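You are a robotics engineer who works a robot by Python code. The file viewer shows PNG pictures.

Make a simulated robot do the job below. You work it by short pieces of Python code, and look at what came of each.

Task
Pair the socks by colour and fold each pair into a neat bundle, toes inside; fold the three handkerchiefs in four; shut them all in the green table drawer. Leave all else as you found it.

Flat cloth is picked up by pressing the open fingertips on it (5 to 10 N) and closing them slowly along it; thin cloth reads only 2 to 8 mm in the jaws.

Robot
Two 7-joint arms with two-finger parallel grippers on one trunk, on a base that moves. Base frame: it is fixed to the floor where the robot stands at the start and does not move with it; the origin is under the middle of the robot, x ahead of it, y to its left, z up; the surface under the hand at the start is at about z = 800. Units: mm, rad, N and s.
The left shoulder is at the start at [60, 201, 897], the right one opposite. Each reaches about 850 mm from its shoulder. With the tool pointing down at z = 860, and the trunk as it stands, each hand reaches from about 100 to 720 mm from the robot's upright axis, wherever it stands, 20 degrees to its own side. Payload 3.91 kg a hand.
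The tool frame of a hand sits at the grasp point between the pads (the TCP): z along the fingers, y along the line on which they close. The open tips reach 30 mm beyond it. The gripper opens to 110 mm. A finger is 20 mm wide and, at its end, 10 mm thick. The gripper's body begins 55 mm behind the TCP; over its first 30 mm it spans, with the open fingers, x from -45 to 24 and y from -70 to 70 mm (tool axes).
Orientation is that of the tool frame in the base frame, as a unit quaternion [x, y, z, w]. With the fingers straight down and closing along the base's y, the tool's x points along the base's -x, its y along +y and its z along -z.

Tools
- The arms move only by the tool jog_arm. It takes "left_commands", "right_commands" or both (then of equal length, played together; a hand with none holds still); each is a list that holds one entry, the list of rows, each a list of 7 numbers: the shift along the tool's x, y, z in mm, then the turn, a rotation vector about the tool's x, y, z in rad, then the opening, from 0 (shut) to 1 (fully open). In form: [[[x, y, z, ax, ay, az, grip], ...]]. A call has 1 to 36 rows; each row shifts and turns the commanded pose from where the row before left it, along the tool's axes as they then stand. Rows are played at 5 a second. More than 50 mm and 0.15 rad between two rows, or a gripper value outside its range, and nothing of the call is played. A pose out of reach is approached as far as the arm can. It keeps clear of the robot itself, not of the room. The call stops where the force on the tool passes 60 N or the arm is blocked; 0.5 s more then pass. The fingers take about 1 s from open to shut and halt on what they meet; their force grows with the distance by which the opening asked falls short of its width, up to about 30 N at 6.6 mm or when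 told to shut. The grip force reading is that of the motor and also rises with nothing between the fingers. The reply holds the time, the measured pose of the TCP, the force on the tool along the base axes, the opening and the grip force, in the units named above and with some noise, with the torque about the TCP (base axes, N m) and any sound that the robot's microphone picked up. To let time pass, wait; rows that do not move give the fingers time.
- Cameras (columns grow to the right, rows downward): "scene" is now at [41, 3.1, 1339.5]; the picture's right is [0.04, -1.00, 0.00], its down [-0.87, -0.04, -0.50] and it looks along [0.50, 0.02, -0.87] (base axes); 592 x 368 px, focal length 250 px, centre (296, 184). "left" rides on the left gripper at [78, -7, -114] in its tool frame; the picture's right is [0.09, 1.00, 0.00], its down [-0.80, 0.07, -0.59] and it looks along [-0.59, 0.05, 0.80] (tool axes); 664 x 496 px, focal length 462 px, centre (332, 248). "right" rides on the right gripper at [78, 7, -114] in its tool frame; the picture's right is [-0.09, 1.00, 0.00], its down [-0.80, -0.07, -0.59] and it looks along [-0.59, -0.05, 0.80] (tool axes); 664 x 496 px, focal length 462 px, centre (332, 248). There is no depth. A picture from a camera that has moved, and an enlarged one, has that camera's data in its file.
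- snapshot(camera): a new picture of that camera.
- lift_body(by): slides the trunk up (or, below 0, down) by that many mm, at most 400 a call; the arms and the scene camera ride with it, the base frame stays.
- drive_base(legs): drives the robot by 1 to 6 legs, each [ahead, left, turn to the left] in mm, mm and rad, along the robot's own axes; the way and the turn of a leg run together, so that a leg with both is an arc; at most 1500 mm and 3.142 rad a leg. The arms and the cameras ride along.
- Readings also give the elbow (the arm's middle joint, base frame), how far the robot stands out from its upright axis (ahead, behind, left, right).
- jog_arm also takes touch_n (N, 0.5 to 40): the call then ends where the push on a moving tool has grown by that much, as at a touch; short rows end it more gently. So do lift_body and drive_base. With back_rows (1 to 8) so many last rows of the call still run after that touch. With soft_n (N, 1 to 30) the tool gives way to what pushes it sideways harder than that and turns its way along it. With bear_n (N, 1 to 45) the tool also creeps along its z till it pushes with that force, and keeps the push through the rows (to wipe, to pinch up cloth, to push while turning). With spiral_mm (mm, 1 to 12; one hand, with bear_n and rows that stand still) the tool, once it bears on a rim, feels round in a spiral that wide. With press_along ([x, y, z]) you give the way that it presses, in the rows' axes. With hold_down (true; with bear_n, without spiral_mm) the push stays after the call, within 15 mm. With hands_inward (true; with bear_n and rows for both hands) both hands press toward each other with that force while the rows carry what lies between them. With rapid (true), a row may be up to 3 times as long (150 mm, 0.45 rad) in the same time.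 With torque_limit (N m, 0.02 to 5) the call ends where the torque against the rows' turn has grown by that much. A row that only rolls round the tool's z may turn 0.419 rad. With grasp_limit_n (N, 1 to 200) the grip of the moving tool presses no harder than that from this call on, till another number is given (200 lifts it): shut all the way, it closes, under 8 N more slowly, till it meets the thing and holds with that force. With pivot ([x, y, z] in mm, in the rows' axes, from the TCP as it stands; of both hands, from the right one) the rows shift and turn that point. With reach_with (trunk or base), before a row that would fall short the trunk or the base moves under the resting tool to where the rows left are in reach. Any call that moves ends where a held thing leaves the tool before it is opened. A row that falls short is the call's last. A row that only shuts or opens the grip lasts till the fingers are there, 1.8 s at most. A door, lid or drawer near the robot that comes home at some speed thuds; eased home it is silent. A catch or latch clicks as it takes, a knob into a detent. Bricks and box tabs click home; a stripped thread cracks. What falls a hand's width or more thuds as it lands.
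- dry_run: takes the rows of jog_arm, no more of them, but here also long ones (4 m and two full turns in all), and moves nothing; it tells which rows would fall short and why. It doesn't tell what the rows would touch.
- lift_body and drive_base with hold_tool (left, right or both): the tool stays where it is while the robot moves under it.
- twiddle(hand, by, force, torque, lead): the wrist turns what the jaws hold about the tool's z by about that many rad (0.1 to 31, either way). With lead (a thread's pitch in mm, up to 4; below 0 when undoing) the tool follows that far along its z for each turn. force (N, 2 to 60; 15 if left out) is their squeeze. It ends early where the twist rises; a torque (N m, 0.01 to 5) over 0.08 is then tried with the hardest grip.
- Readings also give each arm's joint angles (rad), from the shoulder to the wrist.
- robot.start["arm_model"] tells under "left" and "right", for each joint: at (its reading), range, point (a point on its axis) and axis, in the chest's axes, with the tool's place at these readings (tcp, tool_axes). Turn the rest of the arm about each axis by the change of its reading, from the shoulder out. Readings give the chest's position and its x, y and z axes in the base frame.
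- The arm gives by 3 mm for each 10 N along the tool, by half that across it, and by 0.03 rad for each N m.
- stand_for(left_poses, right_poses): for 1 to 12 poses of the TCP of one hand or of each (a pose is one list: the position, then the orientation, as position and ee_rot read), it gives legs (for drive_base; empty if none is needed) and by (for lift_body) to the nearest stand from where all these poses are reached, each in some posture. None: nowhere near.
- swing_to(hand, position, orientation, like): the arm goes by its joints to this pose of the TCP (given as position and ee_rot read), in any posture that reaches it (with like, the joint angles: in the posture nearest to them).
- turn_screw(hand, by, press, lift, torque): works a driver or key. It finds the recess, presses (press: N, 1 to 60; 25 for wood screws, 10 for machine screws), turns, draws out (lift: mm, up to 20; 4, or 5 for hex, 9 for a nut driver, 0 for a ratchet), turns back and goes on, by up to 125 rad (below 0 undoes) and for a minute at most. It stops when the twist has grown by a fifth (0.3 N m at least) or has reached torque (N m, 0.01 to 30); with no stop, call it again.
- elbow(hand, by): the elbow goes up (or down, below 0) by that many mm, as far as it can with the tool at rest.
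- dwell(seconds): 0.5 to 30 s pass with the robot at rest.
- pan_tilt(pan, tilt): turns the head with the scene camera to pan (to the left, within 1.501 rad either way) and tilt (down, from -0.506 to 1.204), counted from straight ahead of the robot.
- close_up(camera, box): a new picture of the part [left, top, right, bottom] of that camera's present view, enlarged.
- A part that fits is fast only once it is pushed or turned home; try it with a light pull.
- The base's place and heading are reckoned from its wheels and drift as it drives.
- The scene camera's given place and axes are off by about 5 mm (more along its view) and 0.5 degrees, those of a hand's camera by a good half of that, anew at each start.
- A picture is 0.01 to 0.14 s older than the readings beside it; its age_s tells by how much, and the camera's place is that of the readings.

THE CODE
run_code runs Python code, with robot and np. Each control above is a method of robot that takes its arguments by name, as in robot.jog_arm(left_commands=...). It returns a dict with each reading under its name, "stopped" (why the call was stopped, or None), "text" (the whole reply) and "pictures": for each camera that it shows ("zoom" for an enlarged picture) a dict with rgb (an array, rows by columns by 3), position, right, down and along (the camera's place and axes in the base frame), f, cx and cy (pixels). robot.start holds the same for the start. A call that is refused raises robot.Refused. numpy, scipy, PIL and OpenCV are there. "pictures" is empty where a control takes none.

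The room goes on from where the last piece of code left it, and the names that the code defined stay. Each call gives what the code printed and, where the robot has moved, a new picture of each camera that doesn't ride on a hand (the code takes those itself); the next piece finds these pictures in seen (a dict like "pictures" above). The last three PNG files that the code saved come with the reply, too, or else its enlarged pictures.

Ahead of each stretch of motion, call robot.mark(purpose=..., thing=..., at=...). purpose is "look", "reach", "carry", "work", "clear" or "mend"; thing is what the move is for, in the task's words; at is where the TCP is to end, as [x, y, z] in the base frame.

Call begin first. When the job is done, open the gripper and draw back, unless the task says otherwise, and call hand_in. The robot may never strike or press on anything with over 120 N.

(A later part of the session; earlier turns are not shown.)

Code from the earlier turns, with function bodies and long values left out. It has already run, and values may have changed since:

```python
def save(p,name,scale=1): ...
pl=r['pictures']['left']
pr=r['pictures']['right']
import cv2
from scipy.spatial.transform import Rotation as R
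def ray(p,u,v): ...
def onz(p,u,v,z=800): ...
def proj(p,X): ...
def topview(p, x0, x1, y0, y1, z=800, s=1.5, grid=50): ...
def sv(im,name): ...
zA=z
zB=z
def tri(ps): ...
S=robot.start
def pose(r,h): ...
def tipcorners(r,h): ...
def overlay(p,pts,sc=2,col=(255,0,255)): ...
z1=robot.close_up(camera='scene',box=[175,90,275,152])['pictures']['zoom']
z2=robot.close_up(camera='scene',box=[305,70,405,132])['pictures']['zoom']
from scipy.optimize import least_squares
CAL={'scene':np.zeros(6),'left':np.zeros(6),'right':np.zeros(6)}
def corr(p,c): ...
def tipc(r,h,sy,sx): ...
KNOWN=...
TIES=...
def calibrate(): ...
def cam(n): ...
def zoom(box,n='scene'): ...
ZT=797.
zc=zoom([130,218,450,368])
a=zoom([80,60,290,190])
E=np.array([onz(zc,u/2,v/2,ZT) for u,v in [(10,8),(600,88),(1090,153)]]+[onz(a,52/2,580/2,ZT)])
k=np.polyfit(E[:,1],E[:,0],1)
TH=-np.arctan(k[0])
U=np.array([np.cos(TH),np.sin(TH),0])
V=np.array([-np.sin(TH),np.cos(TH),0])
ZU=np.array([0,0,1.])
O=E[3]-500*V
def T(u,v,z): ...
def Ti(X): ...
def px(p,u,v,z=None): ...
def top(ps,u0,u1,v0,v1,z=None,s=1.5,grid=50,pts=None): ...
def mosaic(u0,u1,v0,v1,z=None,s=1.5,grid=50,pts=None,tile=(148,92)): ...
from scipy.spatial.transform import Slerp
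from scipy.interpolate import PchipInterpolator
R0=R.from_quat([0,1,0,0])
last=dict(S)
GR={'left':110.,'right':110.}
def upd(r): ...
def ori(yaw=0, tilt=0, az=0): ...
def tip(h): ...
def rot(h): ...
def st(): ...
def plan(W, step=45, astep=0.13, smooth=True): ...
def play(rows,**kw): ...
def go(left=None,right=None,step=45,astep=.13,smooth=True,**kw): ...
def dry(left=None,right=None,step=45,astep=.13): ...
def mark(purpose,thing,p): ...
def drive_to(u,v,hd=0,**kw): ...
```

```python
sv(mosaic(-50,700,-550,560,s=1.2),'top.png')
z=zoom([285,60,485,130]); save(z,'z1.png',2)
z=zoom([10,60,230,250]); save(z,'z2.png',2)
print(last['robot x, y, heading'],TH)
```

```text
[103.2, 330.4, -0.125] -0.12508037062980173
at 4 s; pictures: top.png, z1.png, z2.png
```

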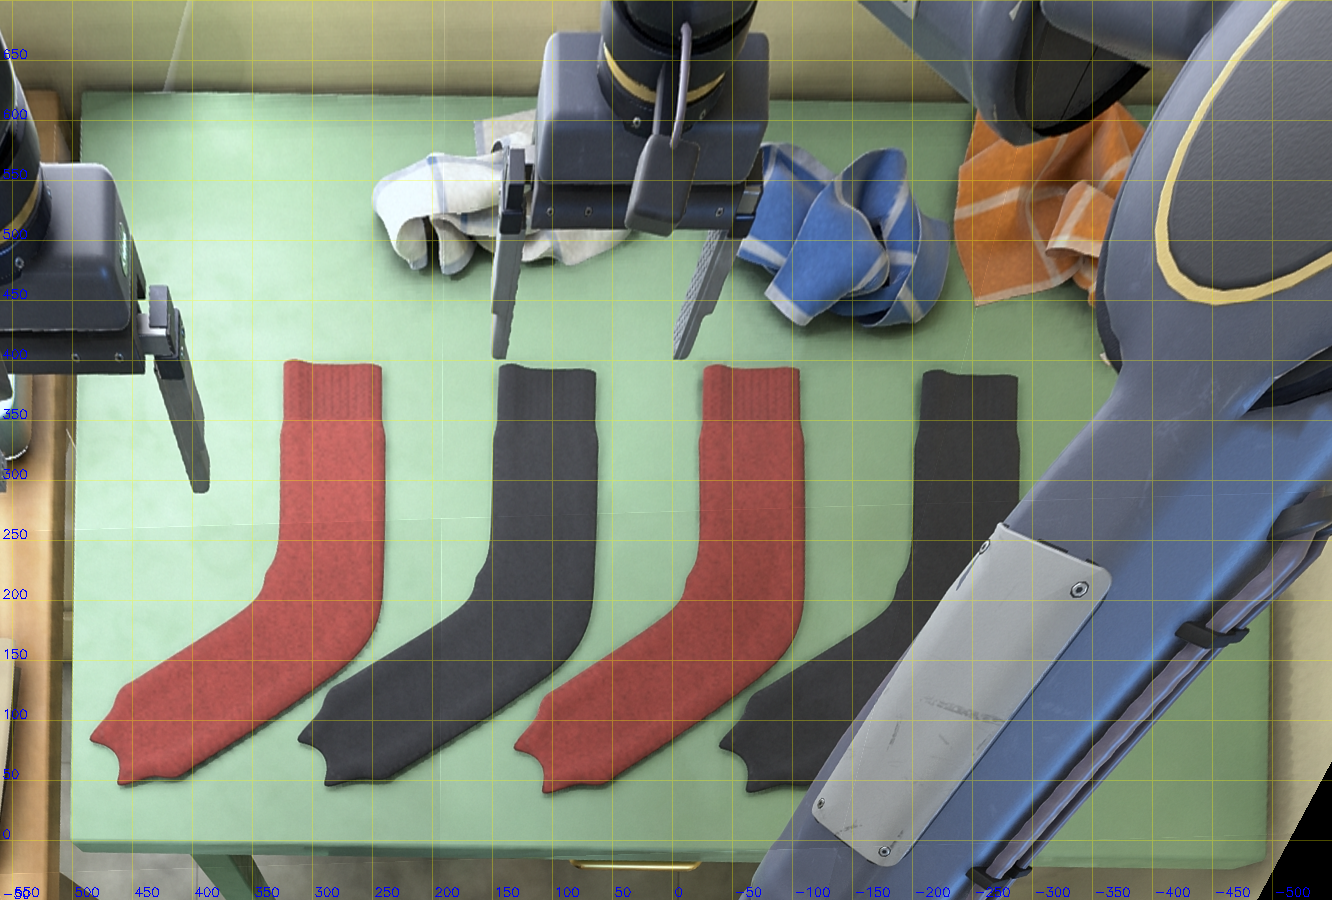

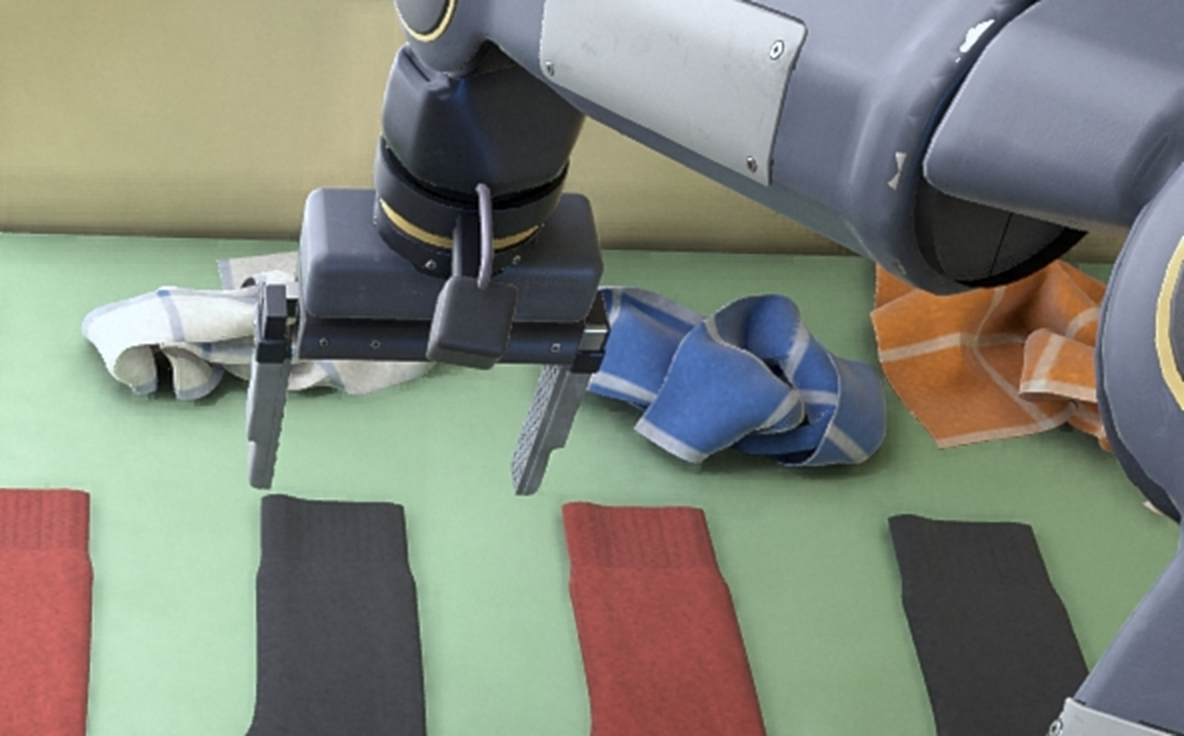

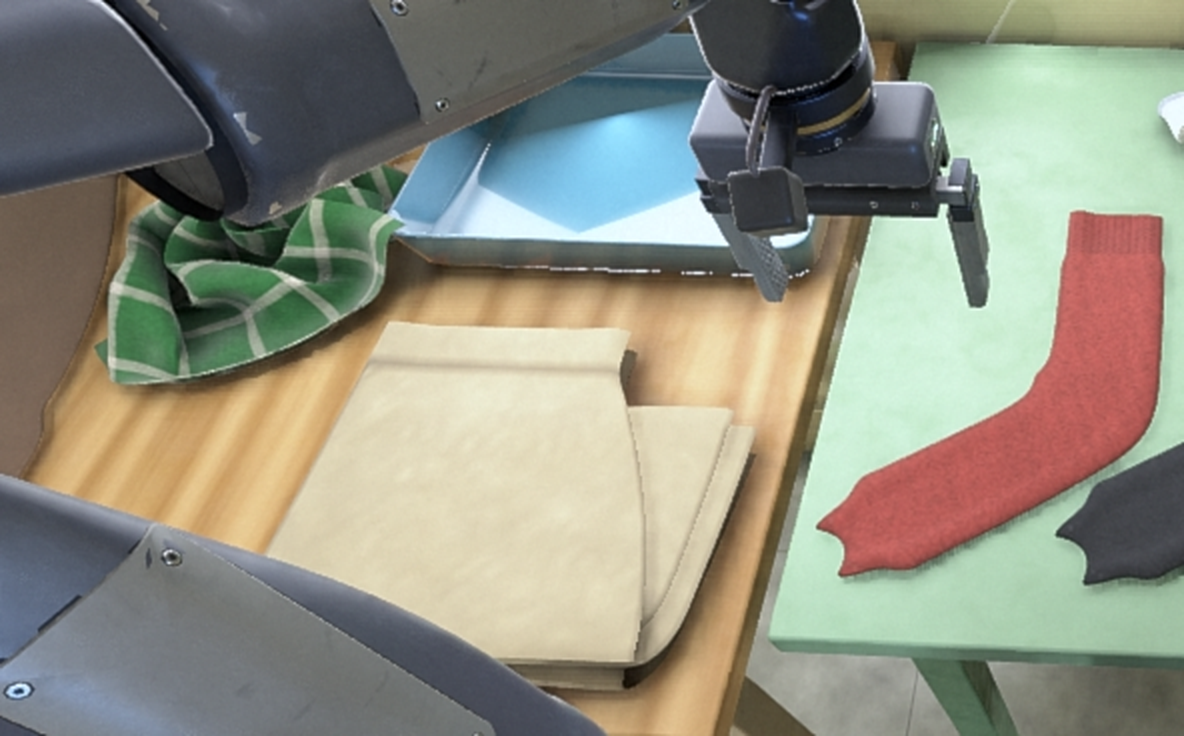

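```python
oL=ori(34); oR=ori(0,8,0)
dry(left=[((87,79,850),oL,50),((87,79,800),None,None),((120,260,960),None,None),((93,432,810),None,None)],right=[((362,-65,850),oR,96),((362,-65,800),None,None),((370,130,960),None,None),((365,284,810),None,None)])
mark('reach','red sock',(87,79,800))
go(left=[((92,110,880),oL,50),((87,79,830),None,None)],right=[((355,-50,870),oR,96),((362,-65,830),None,None)])
st()
pl=cam('left');pr=cam('right')
sv(np.hstack([pl['rgb'],pr['rgb']]).astype(np.uint8),'h.png')
```

```text
29 rows: every row is in reach
left tip [ 86.2  78.5 830.1] z [ 0.  0. -1.] w 50.2 gf 0.0 F [-0.2 -0.1  0.2] elb [ -26.  312. 1243.] q [-0.88  0.9   0.05  1.58 -0.31  0.96  1.72]
right tip [361.7 -65.6 830.3] z [ 0.14  0.   -0.99] w 95.0 gf 0.1 F [ 0.  -0.1  0. ] elb [  42.  -78. 1191.] q [ 0.11  0.79  0.    1.19 -0.39  1.01  0.05]
t 7.6 stopped None out [650.0, 290.0, 300.0, 370.0] base [-256.  230.    0.] chest z 976.2
at 8 s; pictures: scene, h.png
```

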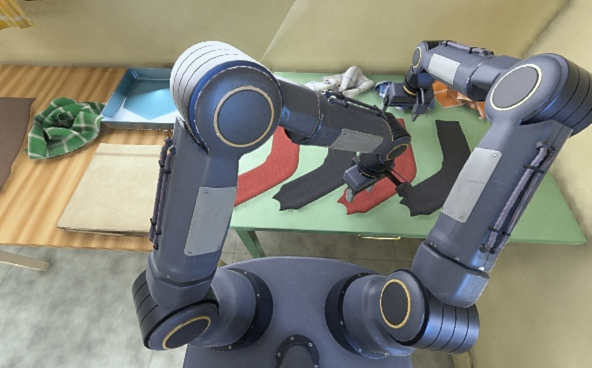

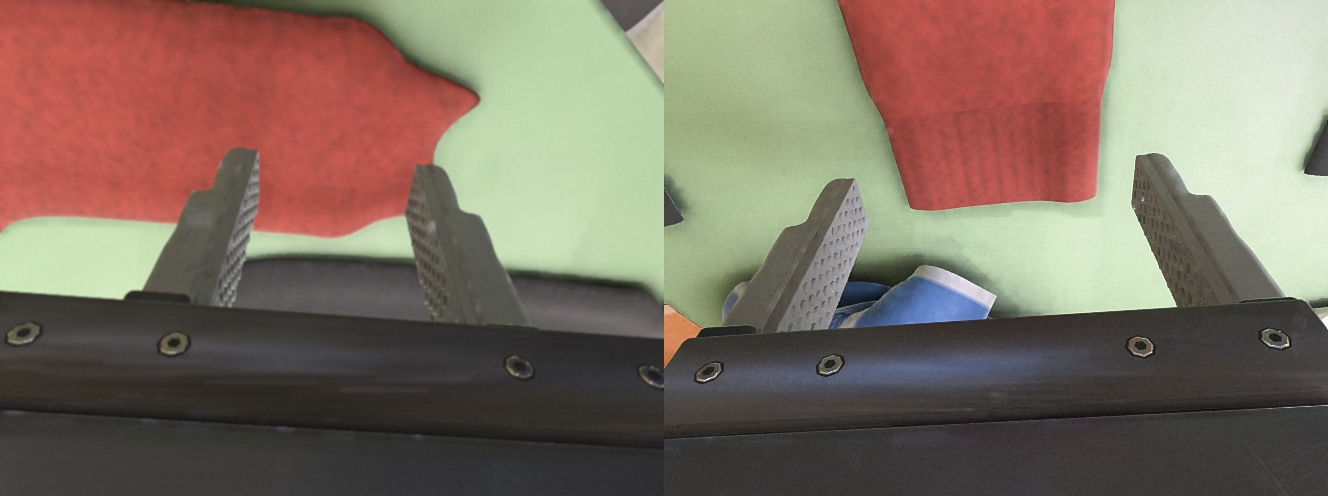

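```python
print([px(pr,*uv,z=803).round() for uv in[(912-664,209),(1096-664,199)]], px(pl,479,98).round())
mark('reach','red sock',(87,79,800))
go(left=[((87,79,812),None,None)],right=[((362,-65,806),None,None)])
def still(h,n,g=None): return [[0,0,0,0,0,0,(GR[h] if g is None else g)/110]]*n
r=play({h:still(h,5) for h in('left','right')},bear_n=6); print(r['text']); st()
def hands(name='h.png'):
    global pl,pr
    pl=cam('left');pr=cam('right'); sv(np.hstack([pl['rgb'],pr['rgb']]).astype(np.uint8),name)
hands()
```

```text
[array([ 389., -104.,  803.]), array([391., -24., 803.])] [ 39. 108. 800.]
time_s: 9.7
left_position: [424.3, 138.4, 833.2]
left_ee_rot: [-0.23, 0.973, -0.001, 0.002]
left_ft_force: [-0.1, 0.6, 4.8]
left_mean force: [-0.21, 0.02, 1.34]
left_ft_torque: [-0.06, -0.04, -0.01]
left_grip_width: 50.0
left_gripper_force: 0.0
left_joint angles: [-0.869, 0.949, 0.04, 1.6, -0.325, 0.894, 1.728]
left_elbow: [347.0, 372.0, 1234.0]
right_position: [675.8, -38.1, 831.3]
right_ee_rot: [0.063, 0.996, -0.005, 0.07]
right_ft_force: [-1.0, -0.1, 6.3]
right_mean force: [-0.39, 0.23, 3.49]
right_ft_torque: [-0.05, 0.07, 0.01]
right_grip_width: 94.8
right_gripper_force: 0.0
right_joint angles: [0.119, 0.833, -0.01, 1.206, -0.398, 0.948, 0.059]
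right_elbow: [370.0, -13.0, 1180.0]
left joints allow a turn about the tool's z of: [5.236, -2.269]
right joints allow a turn about the tool's z of: [3.491, -3.316]
trunk travel left (down, up): [-420.0, 170.0]
robot x, y, heading: [103.2, 330.4, -0.125]
stands out: [650.0, 290.0, 300.0, 370.0]
chest position: [104.2, 329.6, 976.4]
chest axes: [[0.9921, -0.1257, -0.0015], [0.1257, 0.9921, 0.0008], [0.0014, -0.001, 1.0]]
head pan, tilt: [0.042, 1.047]
left tip [ 86.9  79.5 803.2] z [ 0. -0. -1.] w 50.0 gf 0.0 F [-0.1  0.6  4.8] elb [ -19.  302. 1234.] q [-0.87  0.95  0.04  1.6  -0.32  0.89  1.73]
right tip [362.5 -64.2 801.6] z [ 0.14 -0.   -0.99] w 94.8 gf 0.0 F [-1.  -0.1  6.3] elb [  52.  -77. 1180.] q [ 0.12  0.83 -0.01  1.21 -0.4   0.95  0.06]
t 9.7 stopped None out [650.0, 290.0, 300.0, 370.0] base [-256.  230.    0.] chest z 976.4
at 10 s; pictures: scene, h.png
```

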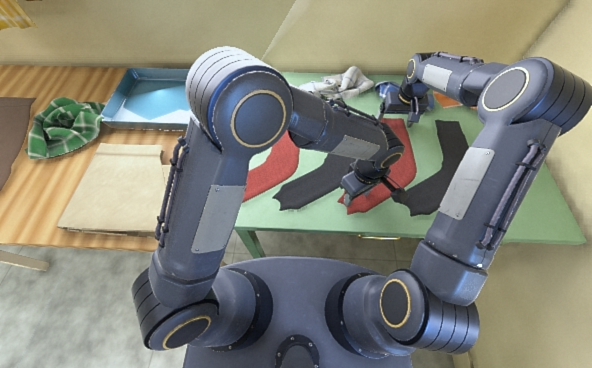

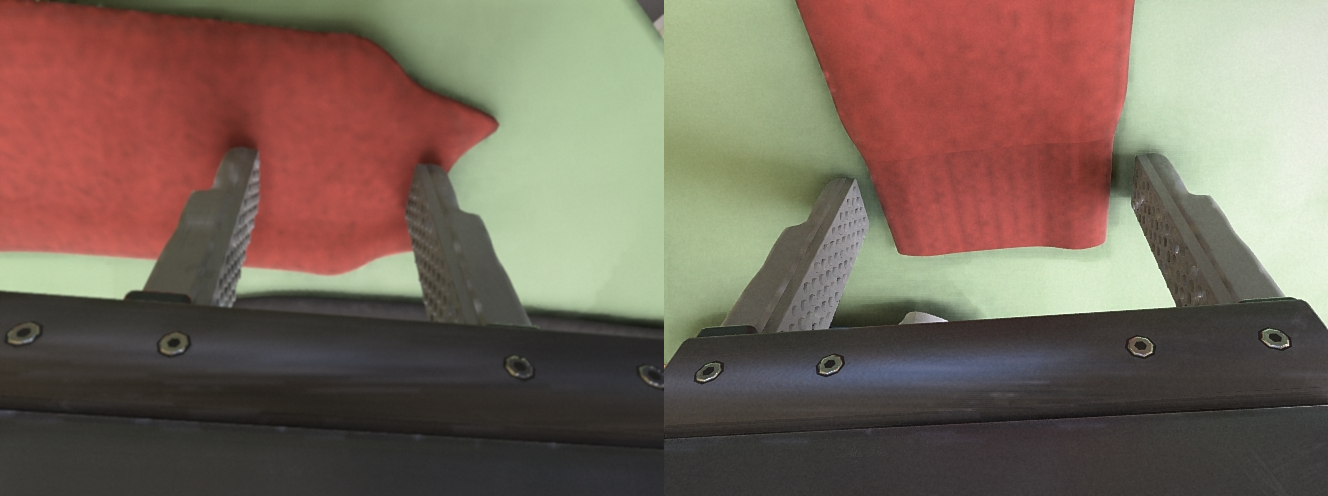

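```python
ZT=800.
def closing(hs,n=7):
    return {h:[[0,0,0,0,0,0,float(g/110)] for g in np.r_[np.linspace(GR[h],14,n)[1:],0,0]] for h in hs}
mark('work','red sock',(87,79,803))
r=play(closing(['left','right']),bear_n=6); st(); hands()
```

```text
left tip [ 87.6  79.1 803.2] z [ 0.   -0.01 -1.  ] w 4.4 gf 4.3 F [ 0.1 -1.1  6.4] elb [ -18.  303. 1233.] q [-0.86  0.95  0.04  1.6  -0.32  0.89  1.72]
right tip [362.3 -65.2 801.5] z [ 0.14  0.   -0.99] w 4.6 gf 29.7 F [-0.6 -2.1  6.6] elb [  52.  -77. 1180.] q [ 0.12  0.83 -0.01  1.2  -0.39  0.95  0.05]
t 18.1 stopped None out [650.0, 290.0, 300.0, 370.0] base [-256.  230.    0.] chest z 976.3
at 18 s; pictures: scene, h.png
```

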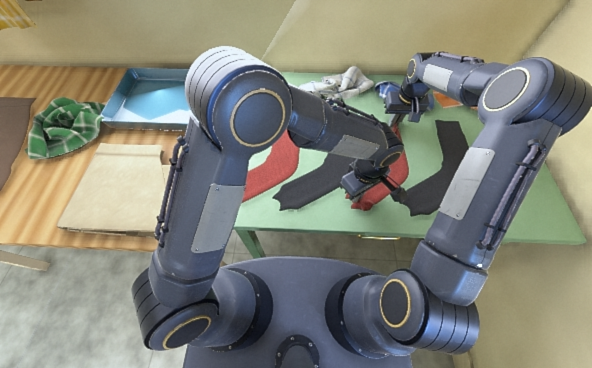

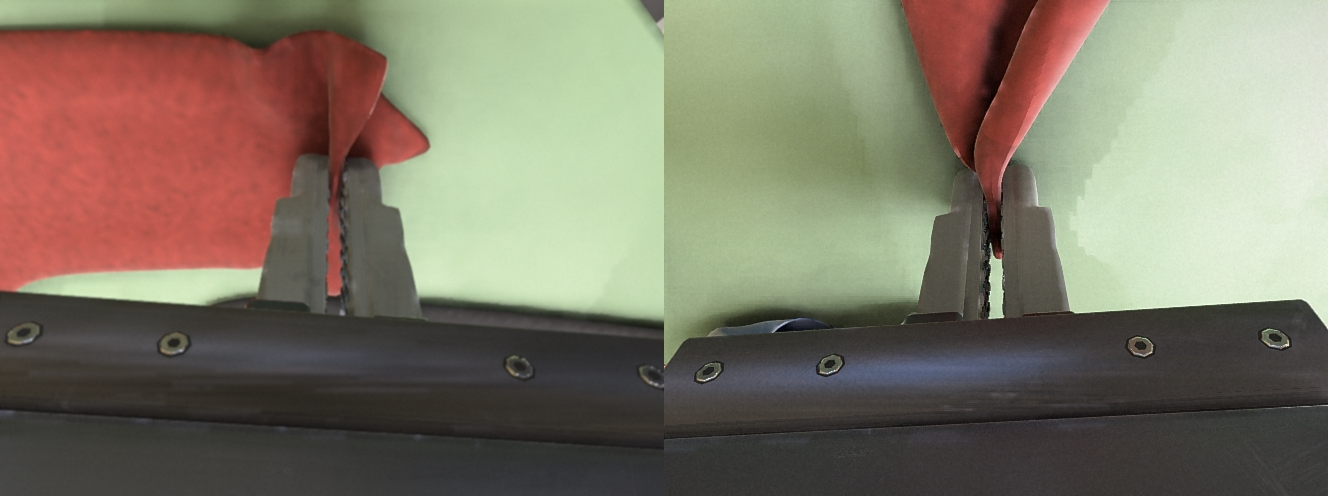

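```python
mark('carry','red sock',(93,432,810))
go(left=[((80,70,880),None,None),((70,140,955),None,None),((55,360,950),None,None)],right=[((350,-68,880),None,None),((340,0,955),None,None),((326,212,950),None,None)],step=40)
st(); hands()
z=zoom([190,60,430,230]); save(z,'z1.png',2)
```

```text
left tip [ 53.4 359.2 949.1] z [-0. -0. -1.] w 4.2 gf 4.1 F [0.  0.  0.2] elb [-180.  536. 1297.] q [-0.59  0.06 -0.08  2.07 -0.32  1.2   1.24]
right tip [325.4 212.6 947.3] z [ 0.14  0.   -0.99] w 4.6 gf 30.0 F [-0.2  0.4  0.1] elb [  27.   52. 1229.] q [-0.45  0.83  0.02  1.07 -0.4   1.3   0.56]
t 21.5 stopped None out [610.0, 290.0, 380.0, 290.0] base [-256.  230.    0.] chest z 976.2
at 22 s; pictures: scene, h.png, z1.png
```

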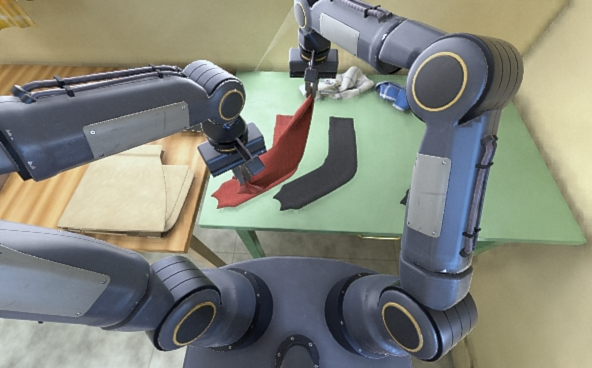

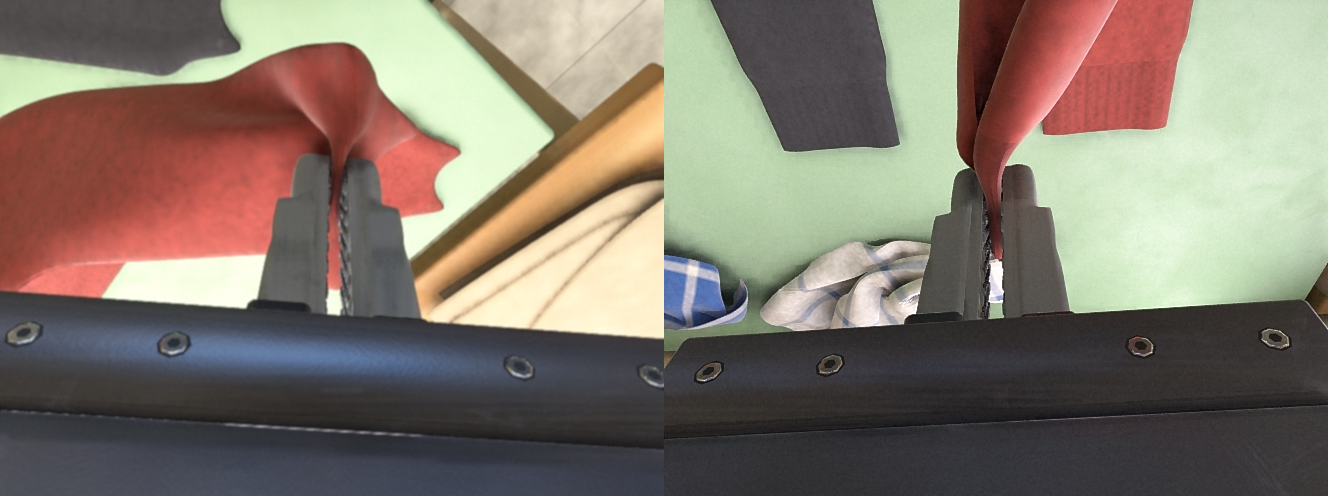

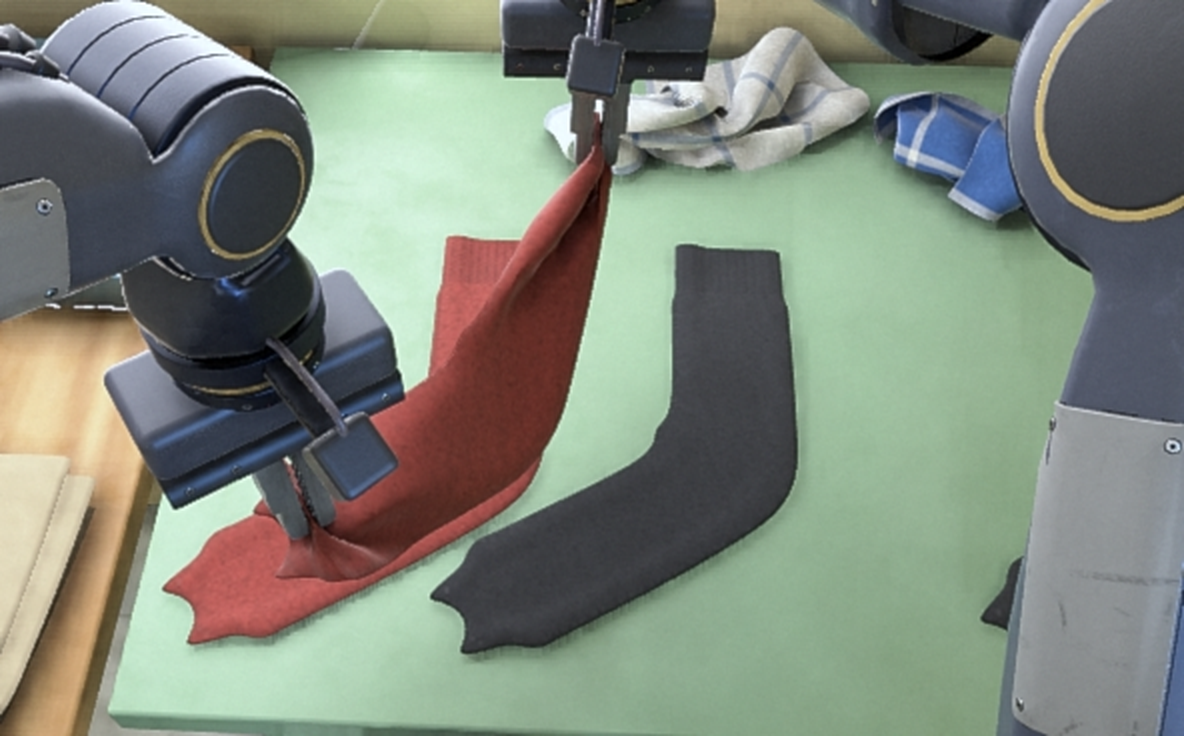

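```python
c=tip('right')+ (tip('left')-tip('right'))*169/310
for zz in (810,830,850,870): 
    h=px(z,528/2,462/2,zz); print(zz,h.round(),np.linalg.norm(h-c).round())
print(c)
```

```text
810 [183. 252. 810.] 144.0
830 [169. 251. 830.] 126.0
850 [156. 251. 850.] 109.0
870 [143. 250. 870.] 95.0
[177.12067062 292.53136576 948.2787694 ]
at 22 s; pictures: none, as the robot has not moved
```

```python
def arc(f,off,prof): return [((f[0]+off[0]*k,f[1]+off[1]*k,z),None,None) for k,z in prof]
prof=[(1,915),(.55,888),(.15,848),(0,809)]
go(left=arc((93,432),(-39,-72),prof),right=arc((365,283),(-39,-72),prof),step=25)
hands('h0.png')
mark('clear','red sock',(93,432,860))
go(left=[(None,None,50,3),((93,432,870),None,None)],right=[(None,None,96,3),((360,275,870),None,None)])
st(); hands()
z=zoom([190,60,430,230]); save(z,'z1.png',2)
```

```text
left tip [ 92.5 431.1 870.8] z [-0. -0. -1.] w 50.2 gf 0.1 F [-0.1  0.   0. ] elb [-139.  525. 1296.] q [-0.35  0.18 -0.22  2.13 -0.39  0.92  0.98]
right tip [359.3 274.5 870.6] z [ 0.14  0.   -0.99] w 96.5 gf 0.0 F [ 0.3  0.2 -0.2] elb [  71.  103. 1169.] q [-0.47  1.09  0.04  0.87 -0.43  1.25  0.61]
t 26.8 stopped None out [650.0, 290.0, 360.0, 290.0] base [-256.  230.    0.] chest z 976.3
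at 27 s; pictures: scene, h0.png, h.png, z1.png
```

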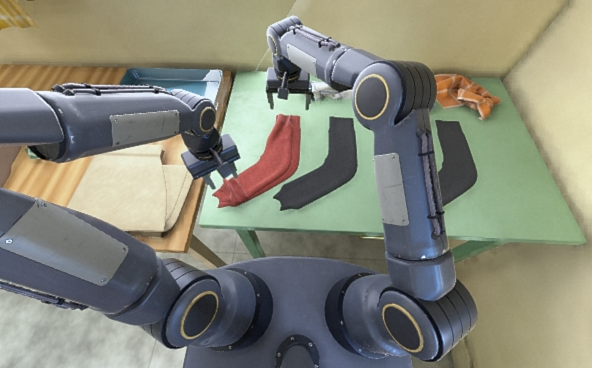

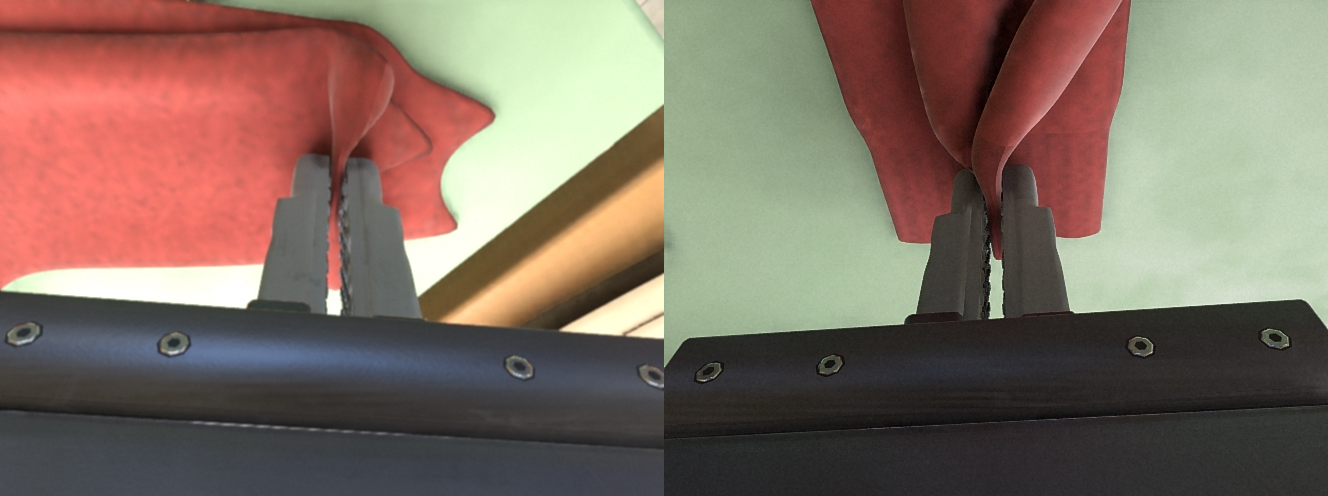

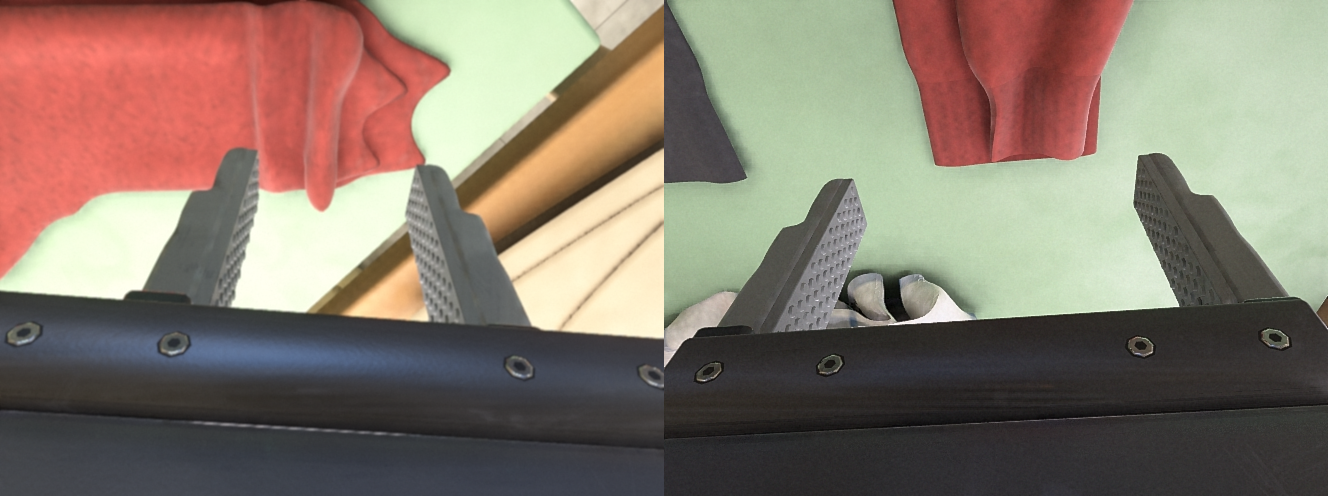

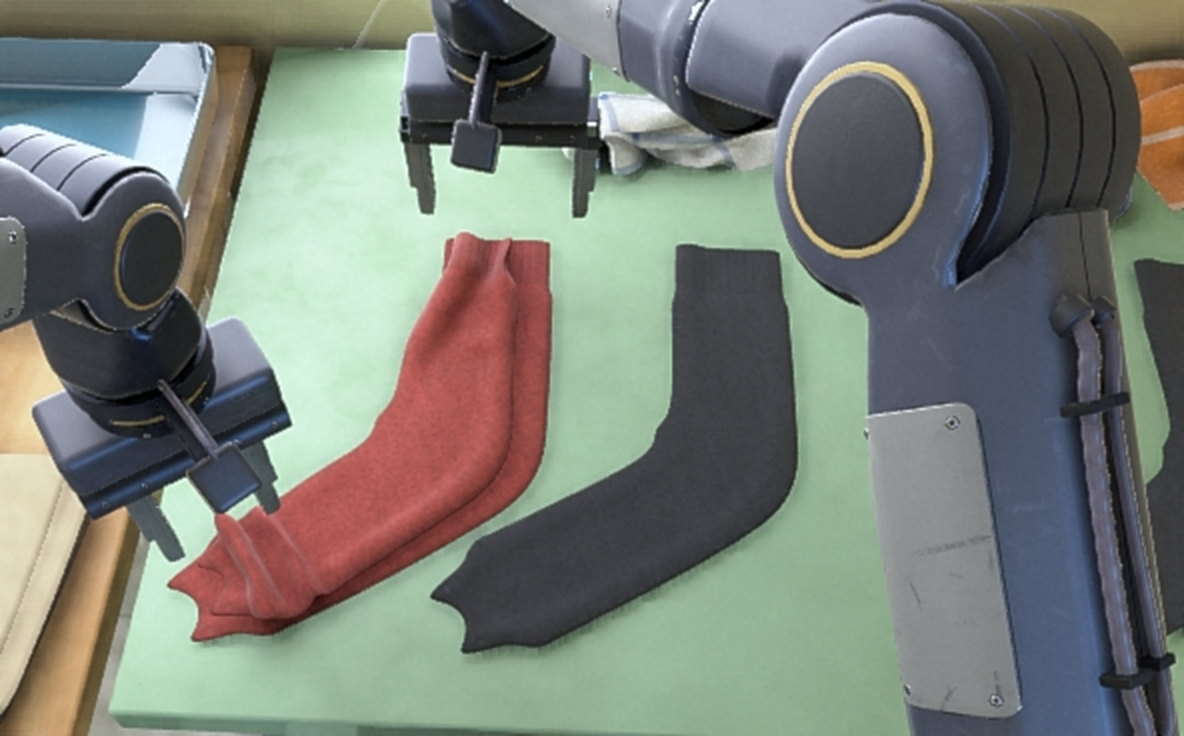

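```python
sv(mosaic(0,450,30,520,s=2.2,z=804,grid=50),'top.png')
z=zoom([208,140,308,215]); save(z,'z1.png',2)
```

```text
at 27 s; pictures: top.png, z1.png
```

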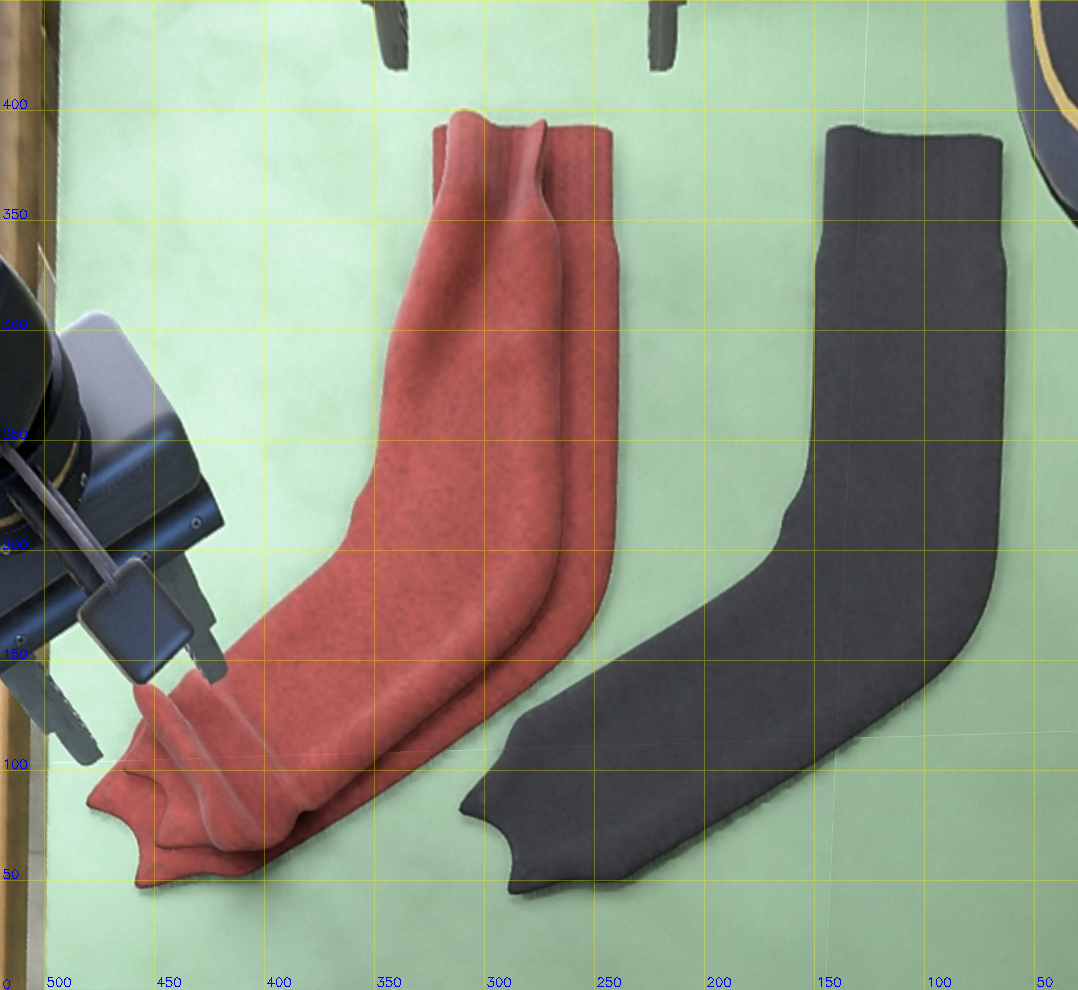

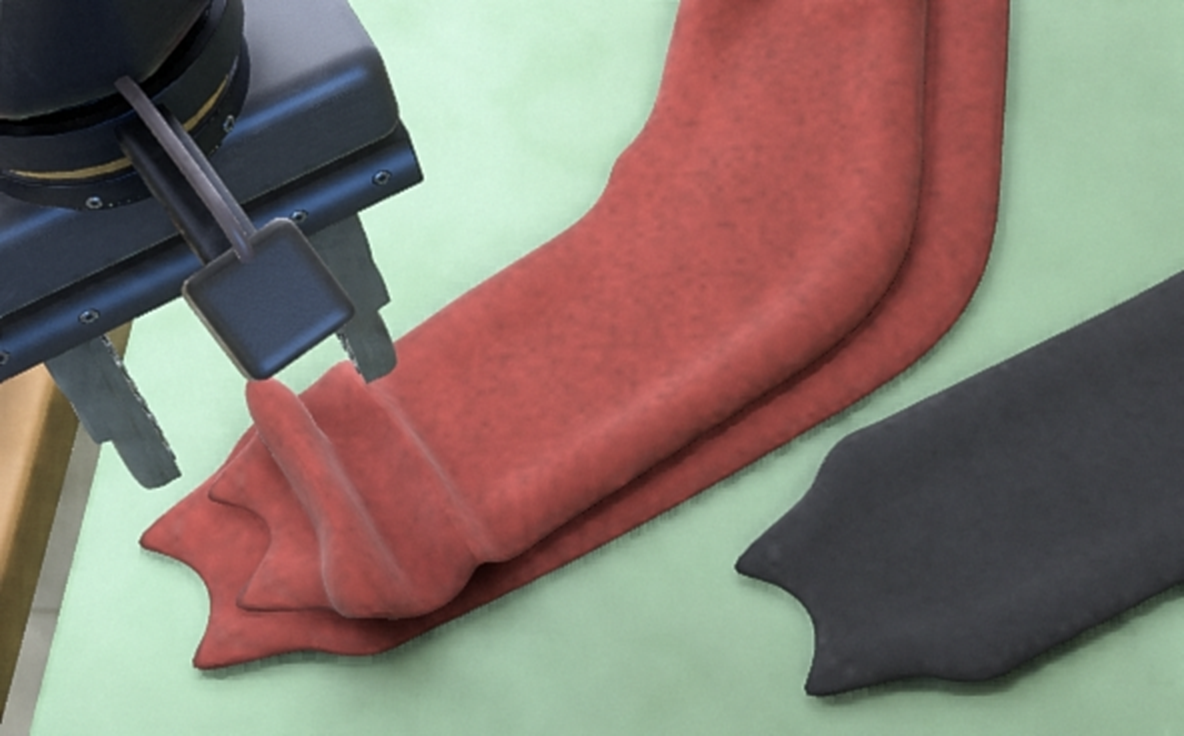

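```python
mark('mend','red socks',(186,283,808))
go(left=[((140,365,865),ori(44),44),((188,305,812),ori(50),40)])
r=play({'left':still('left',3)},bear_n=1.5); st()
z0=tip('left')[2]
go(left=[((186,283,z0),None,None,5)],bear_n=1.5); st()
go(left=[((170,310,870),None,None),((110,420,885),ori(34),50)])
sv(mosaic(0,450,30,520,s=2.2,z=804,grid=50),'top.png')
```

```text
left tip [189.  305.7 810. ] z [ 0.  0. -1.] w 39.2 gf 0.1 F [-0.1 -0.1  0.2] elb [ -10.  426. 1258.] q [-0.5   0.68 -0.19  1.79 -0.3   0.82  1.44]
right tip [359.8 274.4 869.9] z [ 0.14  0.   -0.99] w 96.5 gf 0.0 F [ 0.1 -0.1  0.1] elb [  71.  103. 1168.] q [-0.47  1.1   0.04  0.87 -0.43  1.25  0.61]
t 29.2 stopped None out [650.0, 290.0, 300.0, 300.0] base [-256.  230.    0.] chest z 976.3
left tip [186.1 282.7 807.1] z [ 0.01  0.   -1.  ] w 39.1 gf 0.0 F [0.  0.5 0.9] elb [  -6.  411. 1255.] q [-0.54  0.72 -0.18  1.77 -0.29  0.82  1.48]
right tip [359.8 274.4 869.9] z [ 0.14  0.   -0.99] w 96.5 gf 0.1 F [ 0.2 -0.1  0.2] elb [  71.  103. 1168.] q [-0.47  1.1   0.04  0.87 -0.43  1.25  0.61]
t 30.7 stopped None out [650.0, 290.0, 300.0, 300.0] base [-256.  230.    0.] chest z 976.4
at 32 s; pictures: scene, top.png
```

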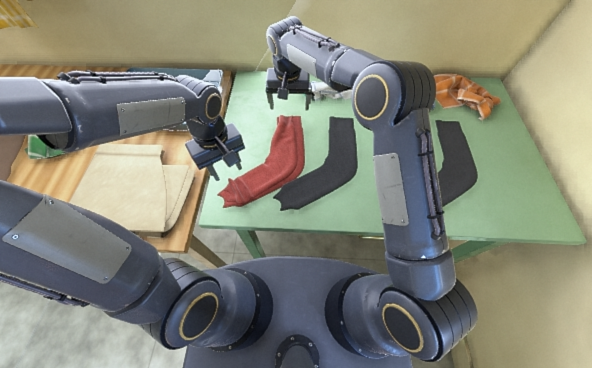

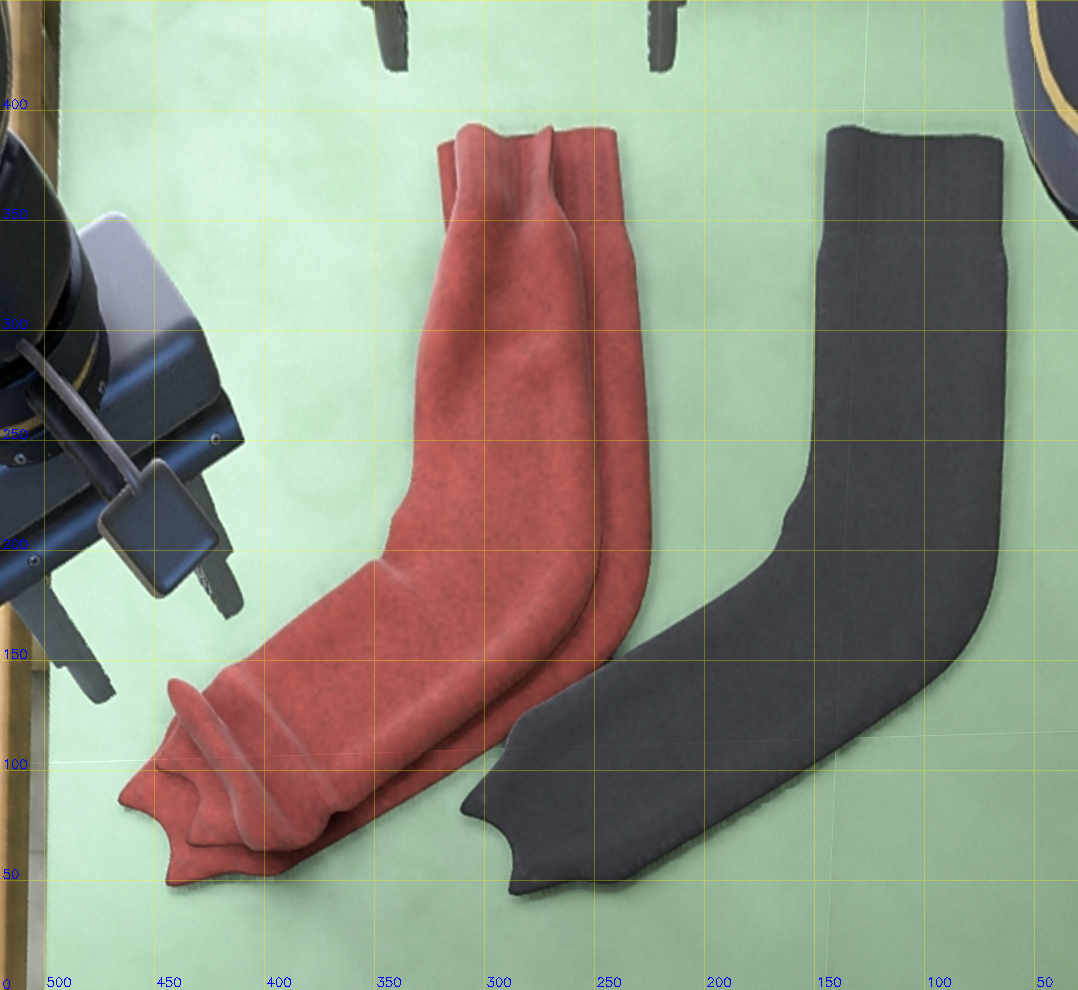

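```python
def pinch(spec,F=6,dg=9,pre=3):
    # spec {hand: side}: side=+1/-1 keeps the finger on that tool-y side in place, 0 closes evenly
    n=int(max(np.ceil((GR[h]-14)/dg) for h in spec)); rows={}
    for h,s in spec.items():
        gs=np.r_[np.linspace(GR[h],14,n+1)[1:],0]; prev=GR[h]; rr=still(h,pre)
        for g in gs:
            gg=max(g,6); rr.append([0,float(s*(prev-gg)/2) if s else 0.,0,0,0,0,float(g/110)]); prev=gg
        rows[h]=rr+still(h,1,0)
    return play(rows,bear_n=F)
fd=np.array([.545,-.839]); c=np.array([91,429])+fd*30
mark('reach','red socks',(*c,806))
go(left=[((*c,835),ori(33),60),((*c,809),None,None)])
hands('h0.png')
mark('work','red socks',(*(c+fd*27),806))
pinch({'left':-1}); st(); hands()
sv(mosaic(0,450,30,520,s=2.2,z=804,grid=50),'top.png')
```

```text
left tip [122.6 380.7 804.5] z [ 0. -0. -1.] w 7.9 gf 23.2 F [-0.1 -0.2  8.3] elb [ -55.  480. 1280.] q [-0.39  0.47 -0.21  2.09 -0.39  0.69  1.09]
right tip [359.7 274.4 870.1] z [ 0.14  0.   -0.99] w 96.5 gf 0.1 F [ 0.2 -0.2  0.1] elb [  71.  103. 1168.] q [-0.47  1.1   0.04  0.86 -0.43  1.25  0.61]
t 36.8 stopped None out [650.0, 290.0, 310.0, 300.0] base [-256.  230.    0.] chest z 976.4
at 37 s; pictures: scene, h0.png, h.png, top.png
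```

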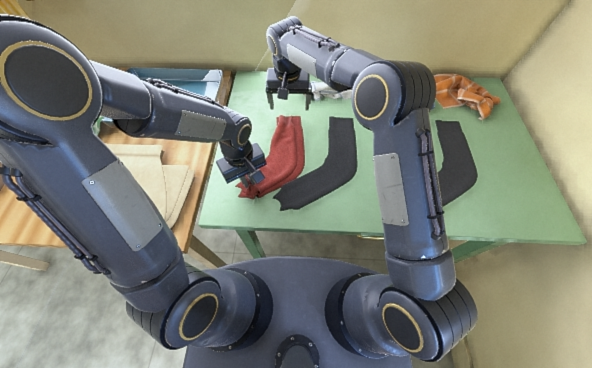

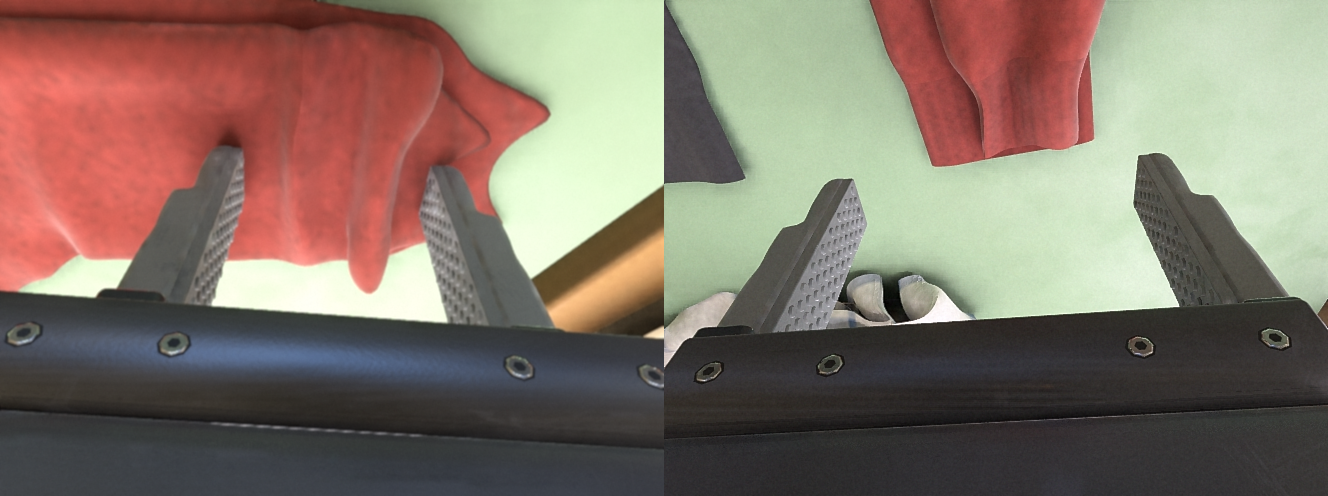

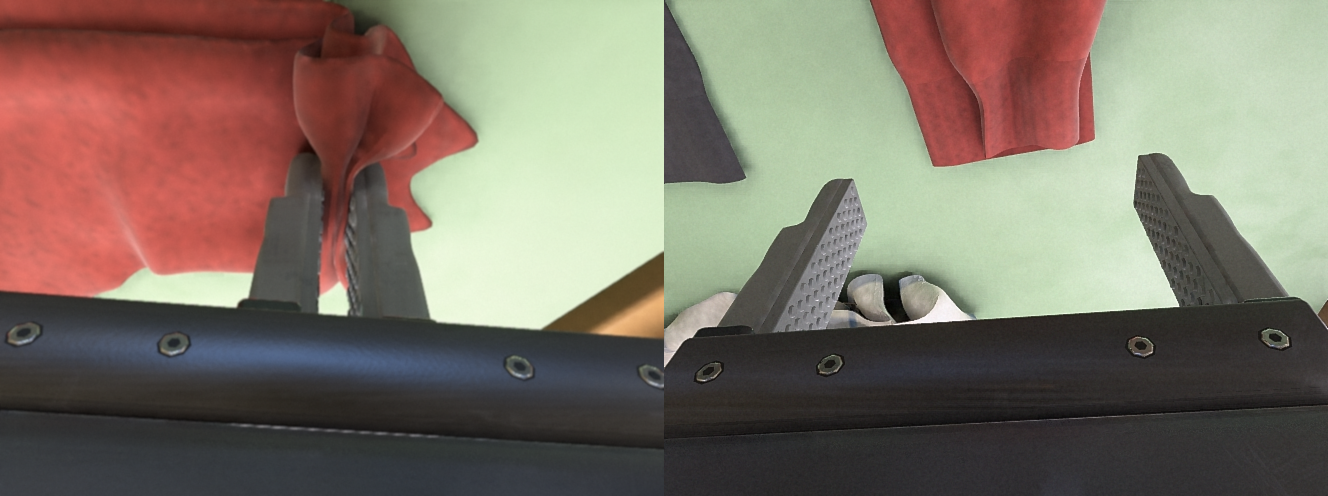

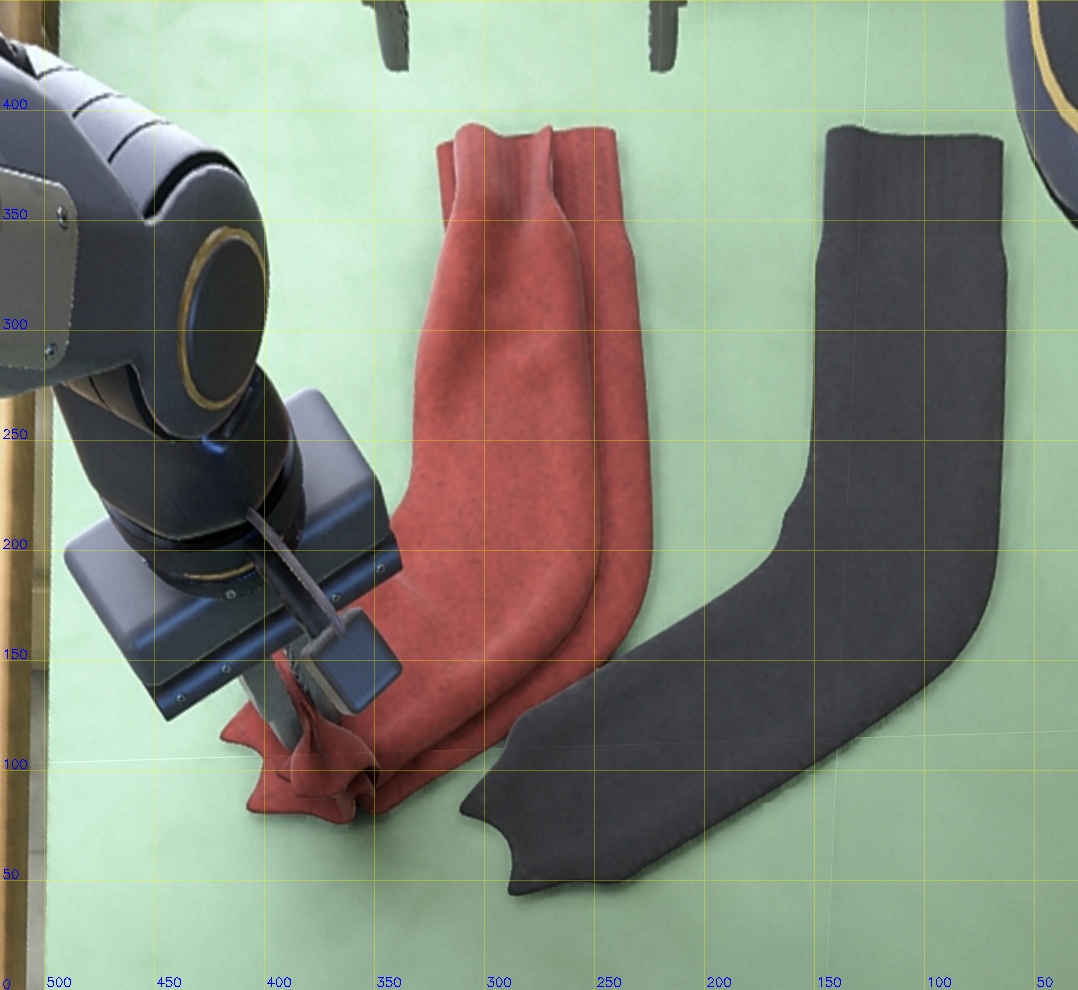

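```python
def flip_path(p0,p1,y0,y1,H,zend,n=6,t0=None,t1=None):
    p0=np.array(p0[:2],float);p1=np.array(p1[:2],float); W=[]
    for i in range(1,n+1):
        a=np.pi*i/n; f=.5*(.5-.5*np.cos(a))+.5*i/n
        W.append(((*(p0+(p1-p0)*f),805+(zend-805)*f+H*np.sin(a)),ori(y0+(y1-y0)*f),None))
    return W
mark('reach','dark sock',(330,-60,900))
go(right=[((340,150,905),ori(20),70),((330,-80,900),ori(70),40)])
mark('work','red socks',(286,281,814))
W=flip_path(tip('left'),(286,281),33,92,82,814)
go(left=W[:3],step=22)
hands('h0.png'); z=zoom([208,100,348,215]); save(z,'z1.png',2)
go(left=W[3:],step=22)
st(); hands()
```

```text
left tip [285.6 280.5 815.6] z [ 0.  0. -1.] w 7.7 gf 21.8 F [-0.2  0.7  1.9] elb [  34.  373. 1217.] q [-0.54  0.92 -0.34  1.35 -0.08  1.01  1.96]
right tip [330.3 -81.  899.4] z [ 0.  0. -1.] w 39.8 gf 0.1 F [0.3 0.  0.1] elb [  23. -102. 1198.] q [ 0.21  0.72  0.23  1.08 -0.52  1.37 -1.15]
t 44.2 stopped None out [650.0, 290.0, 300.0, 410.0] base [-256.  230.    0.] chest z 976.4
at 44 s; pictures: scene, h0.png, z1.png, h.png
```

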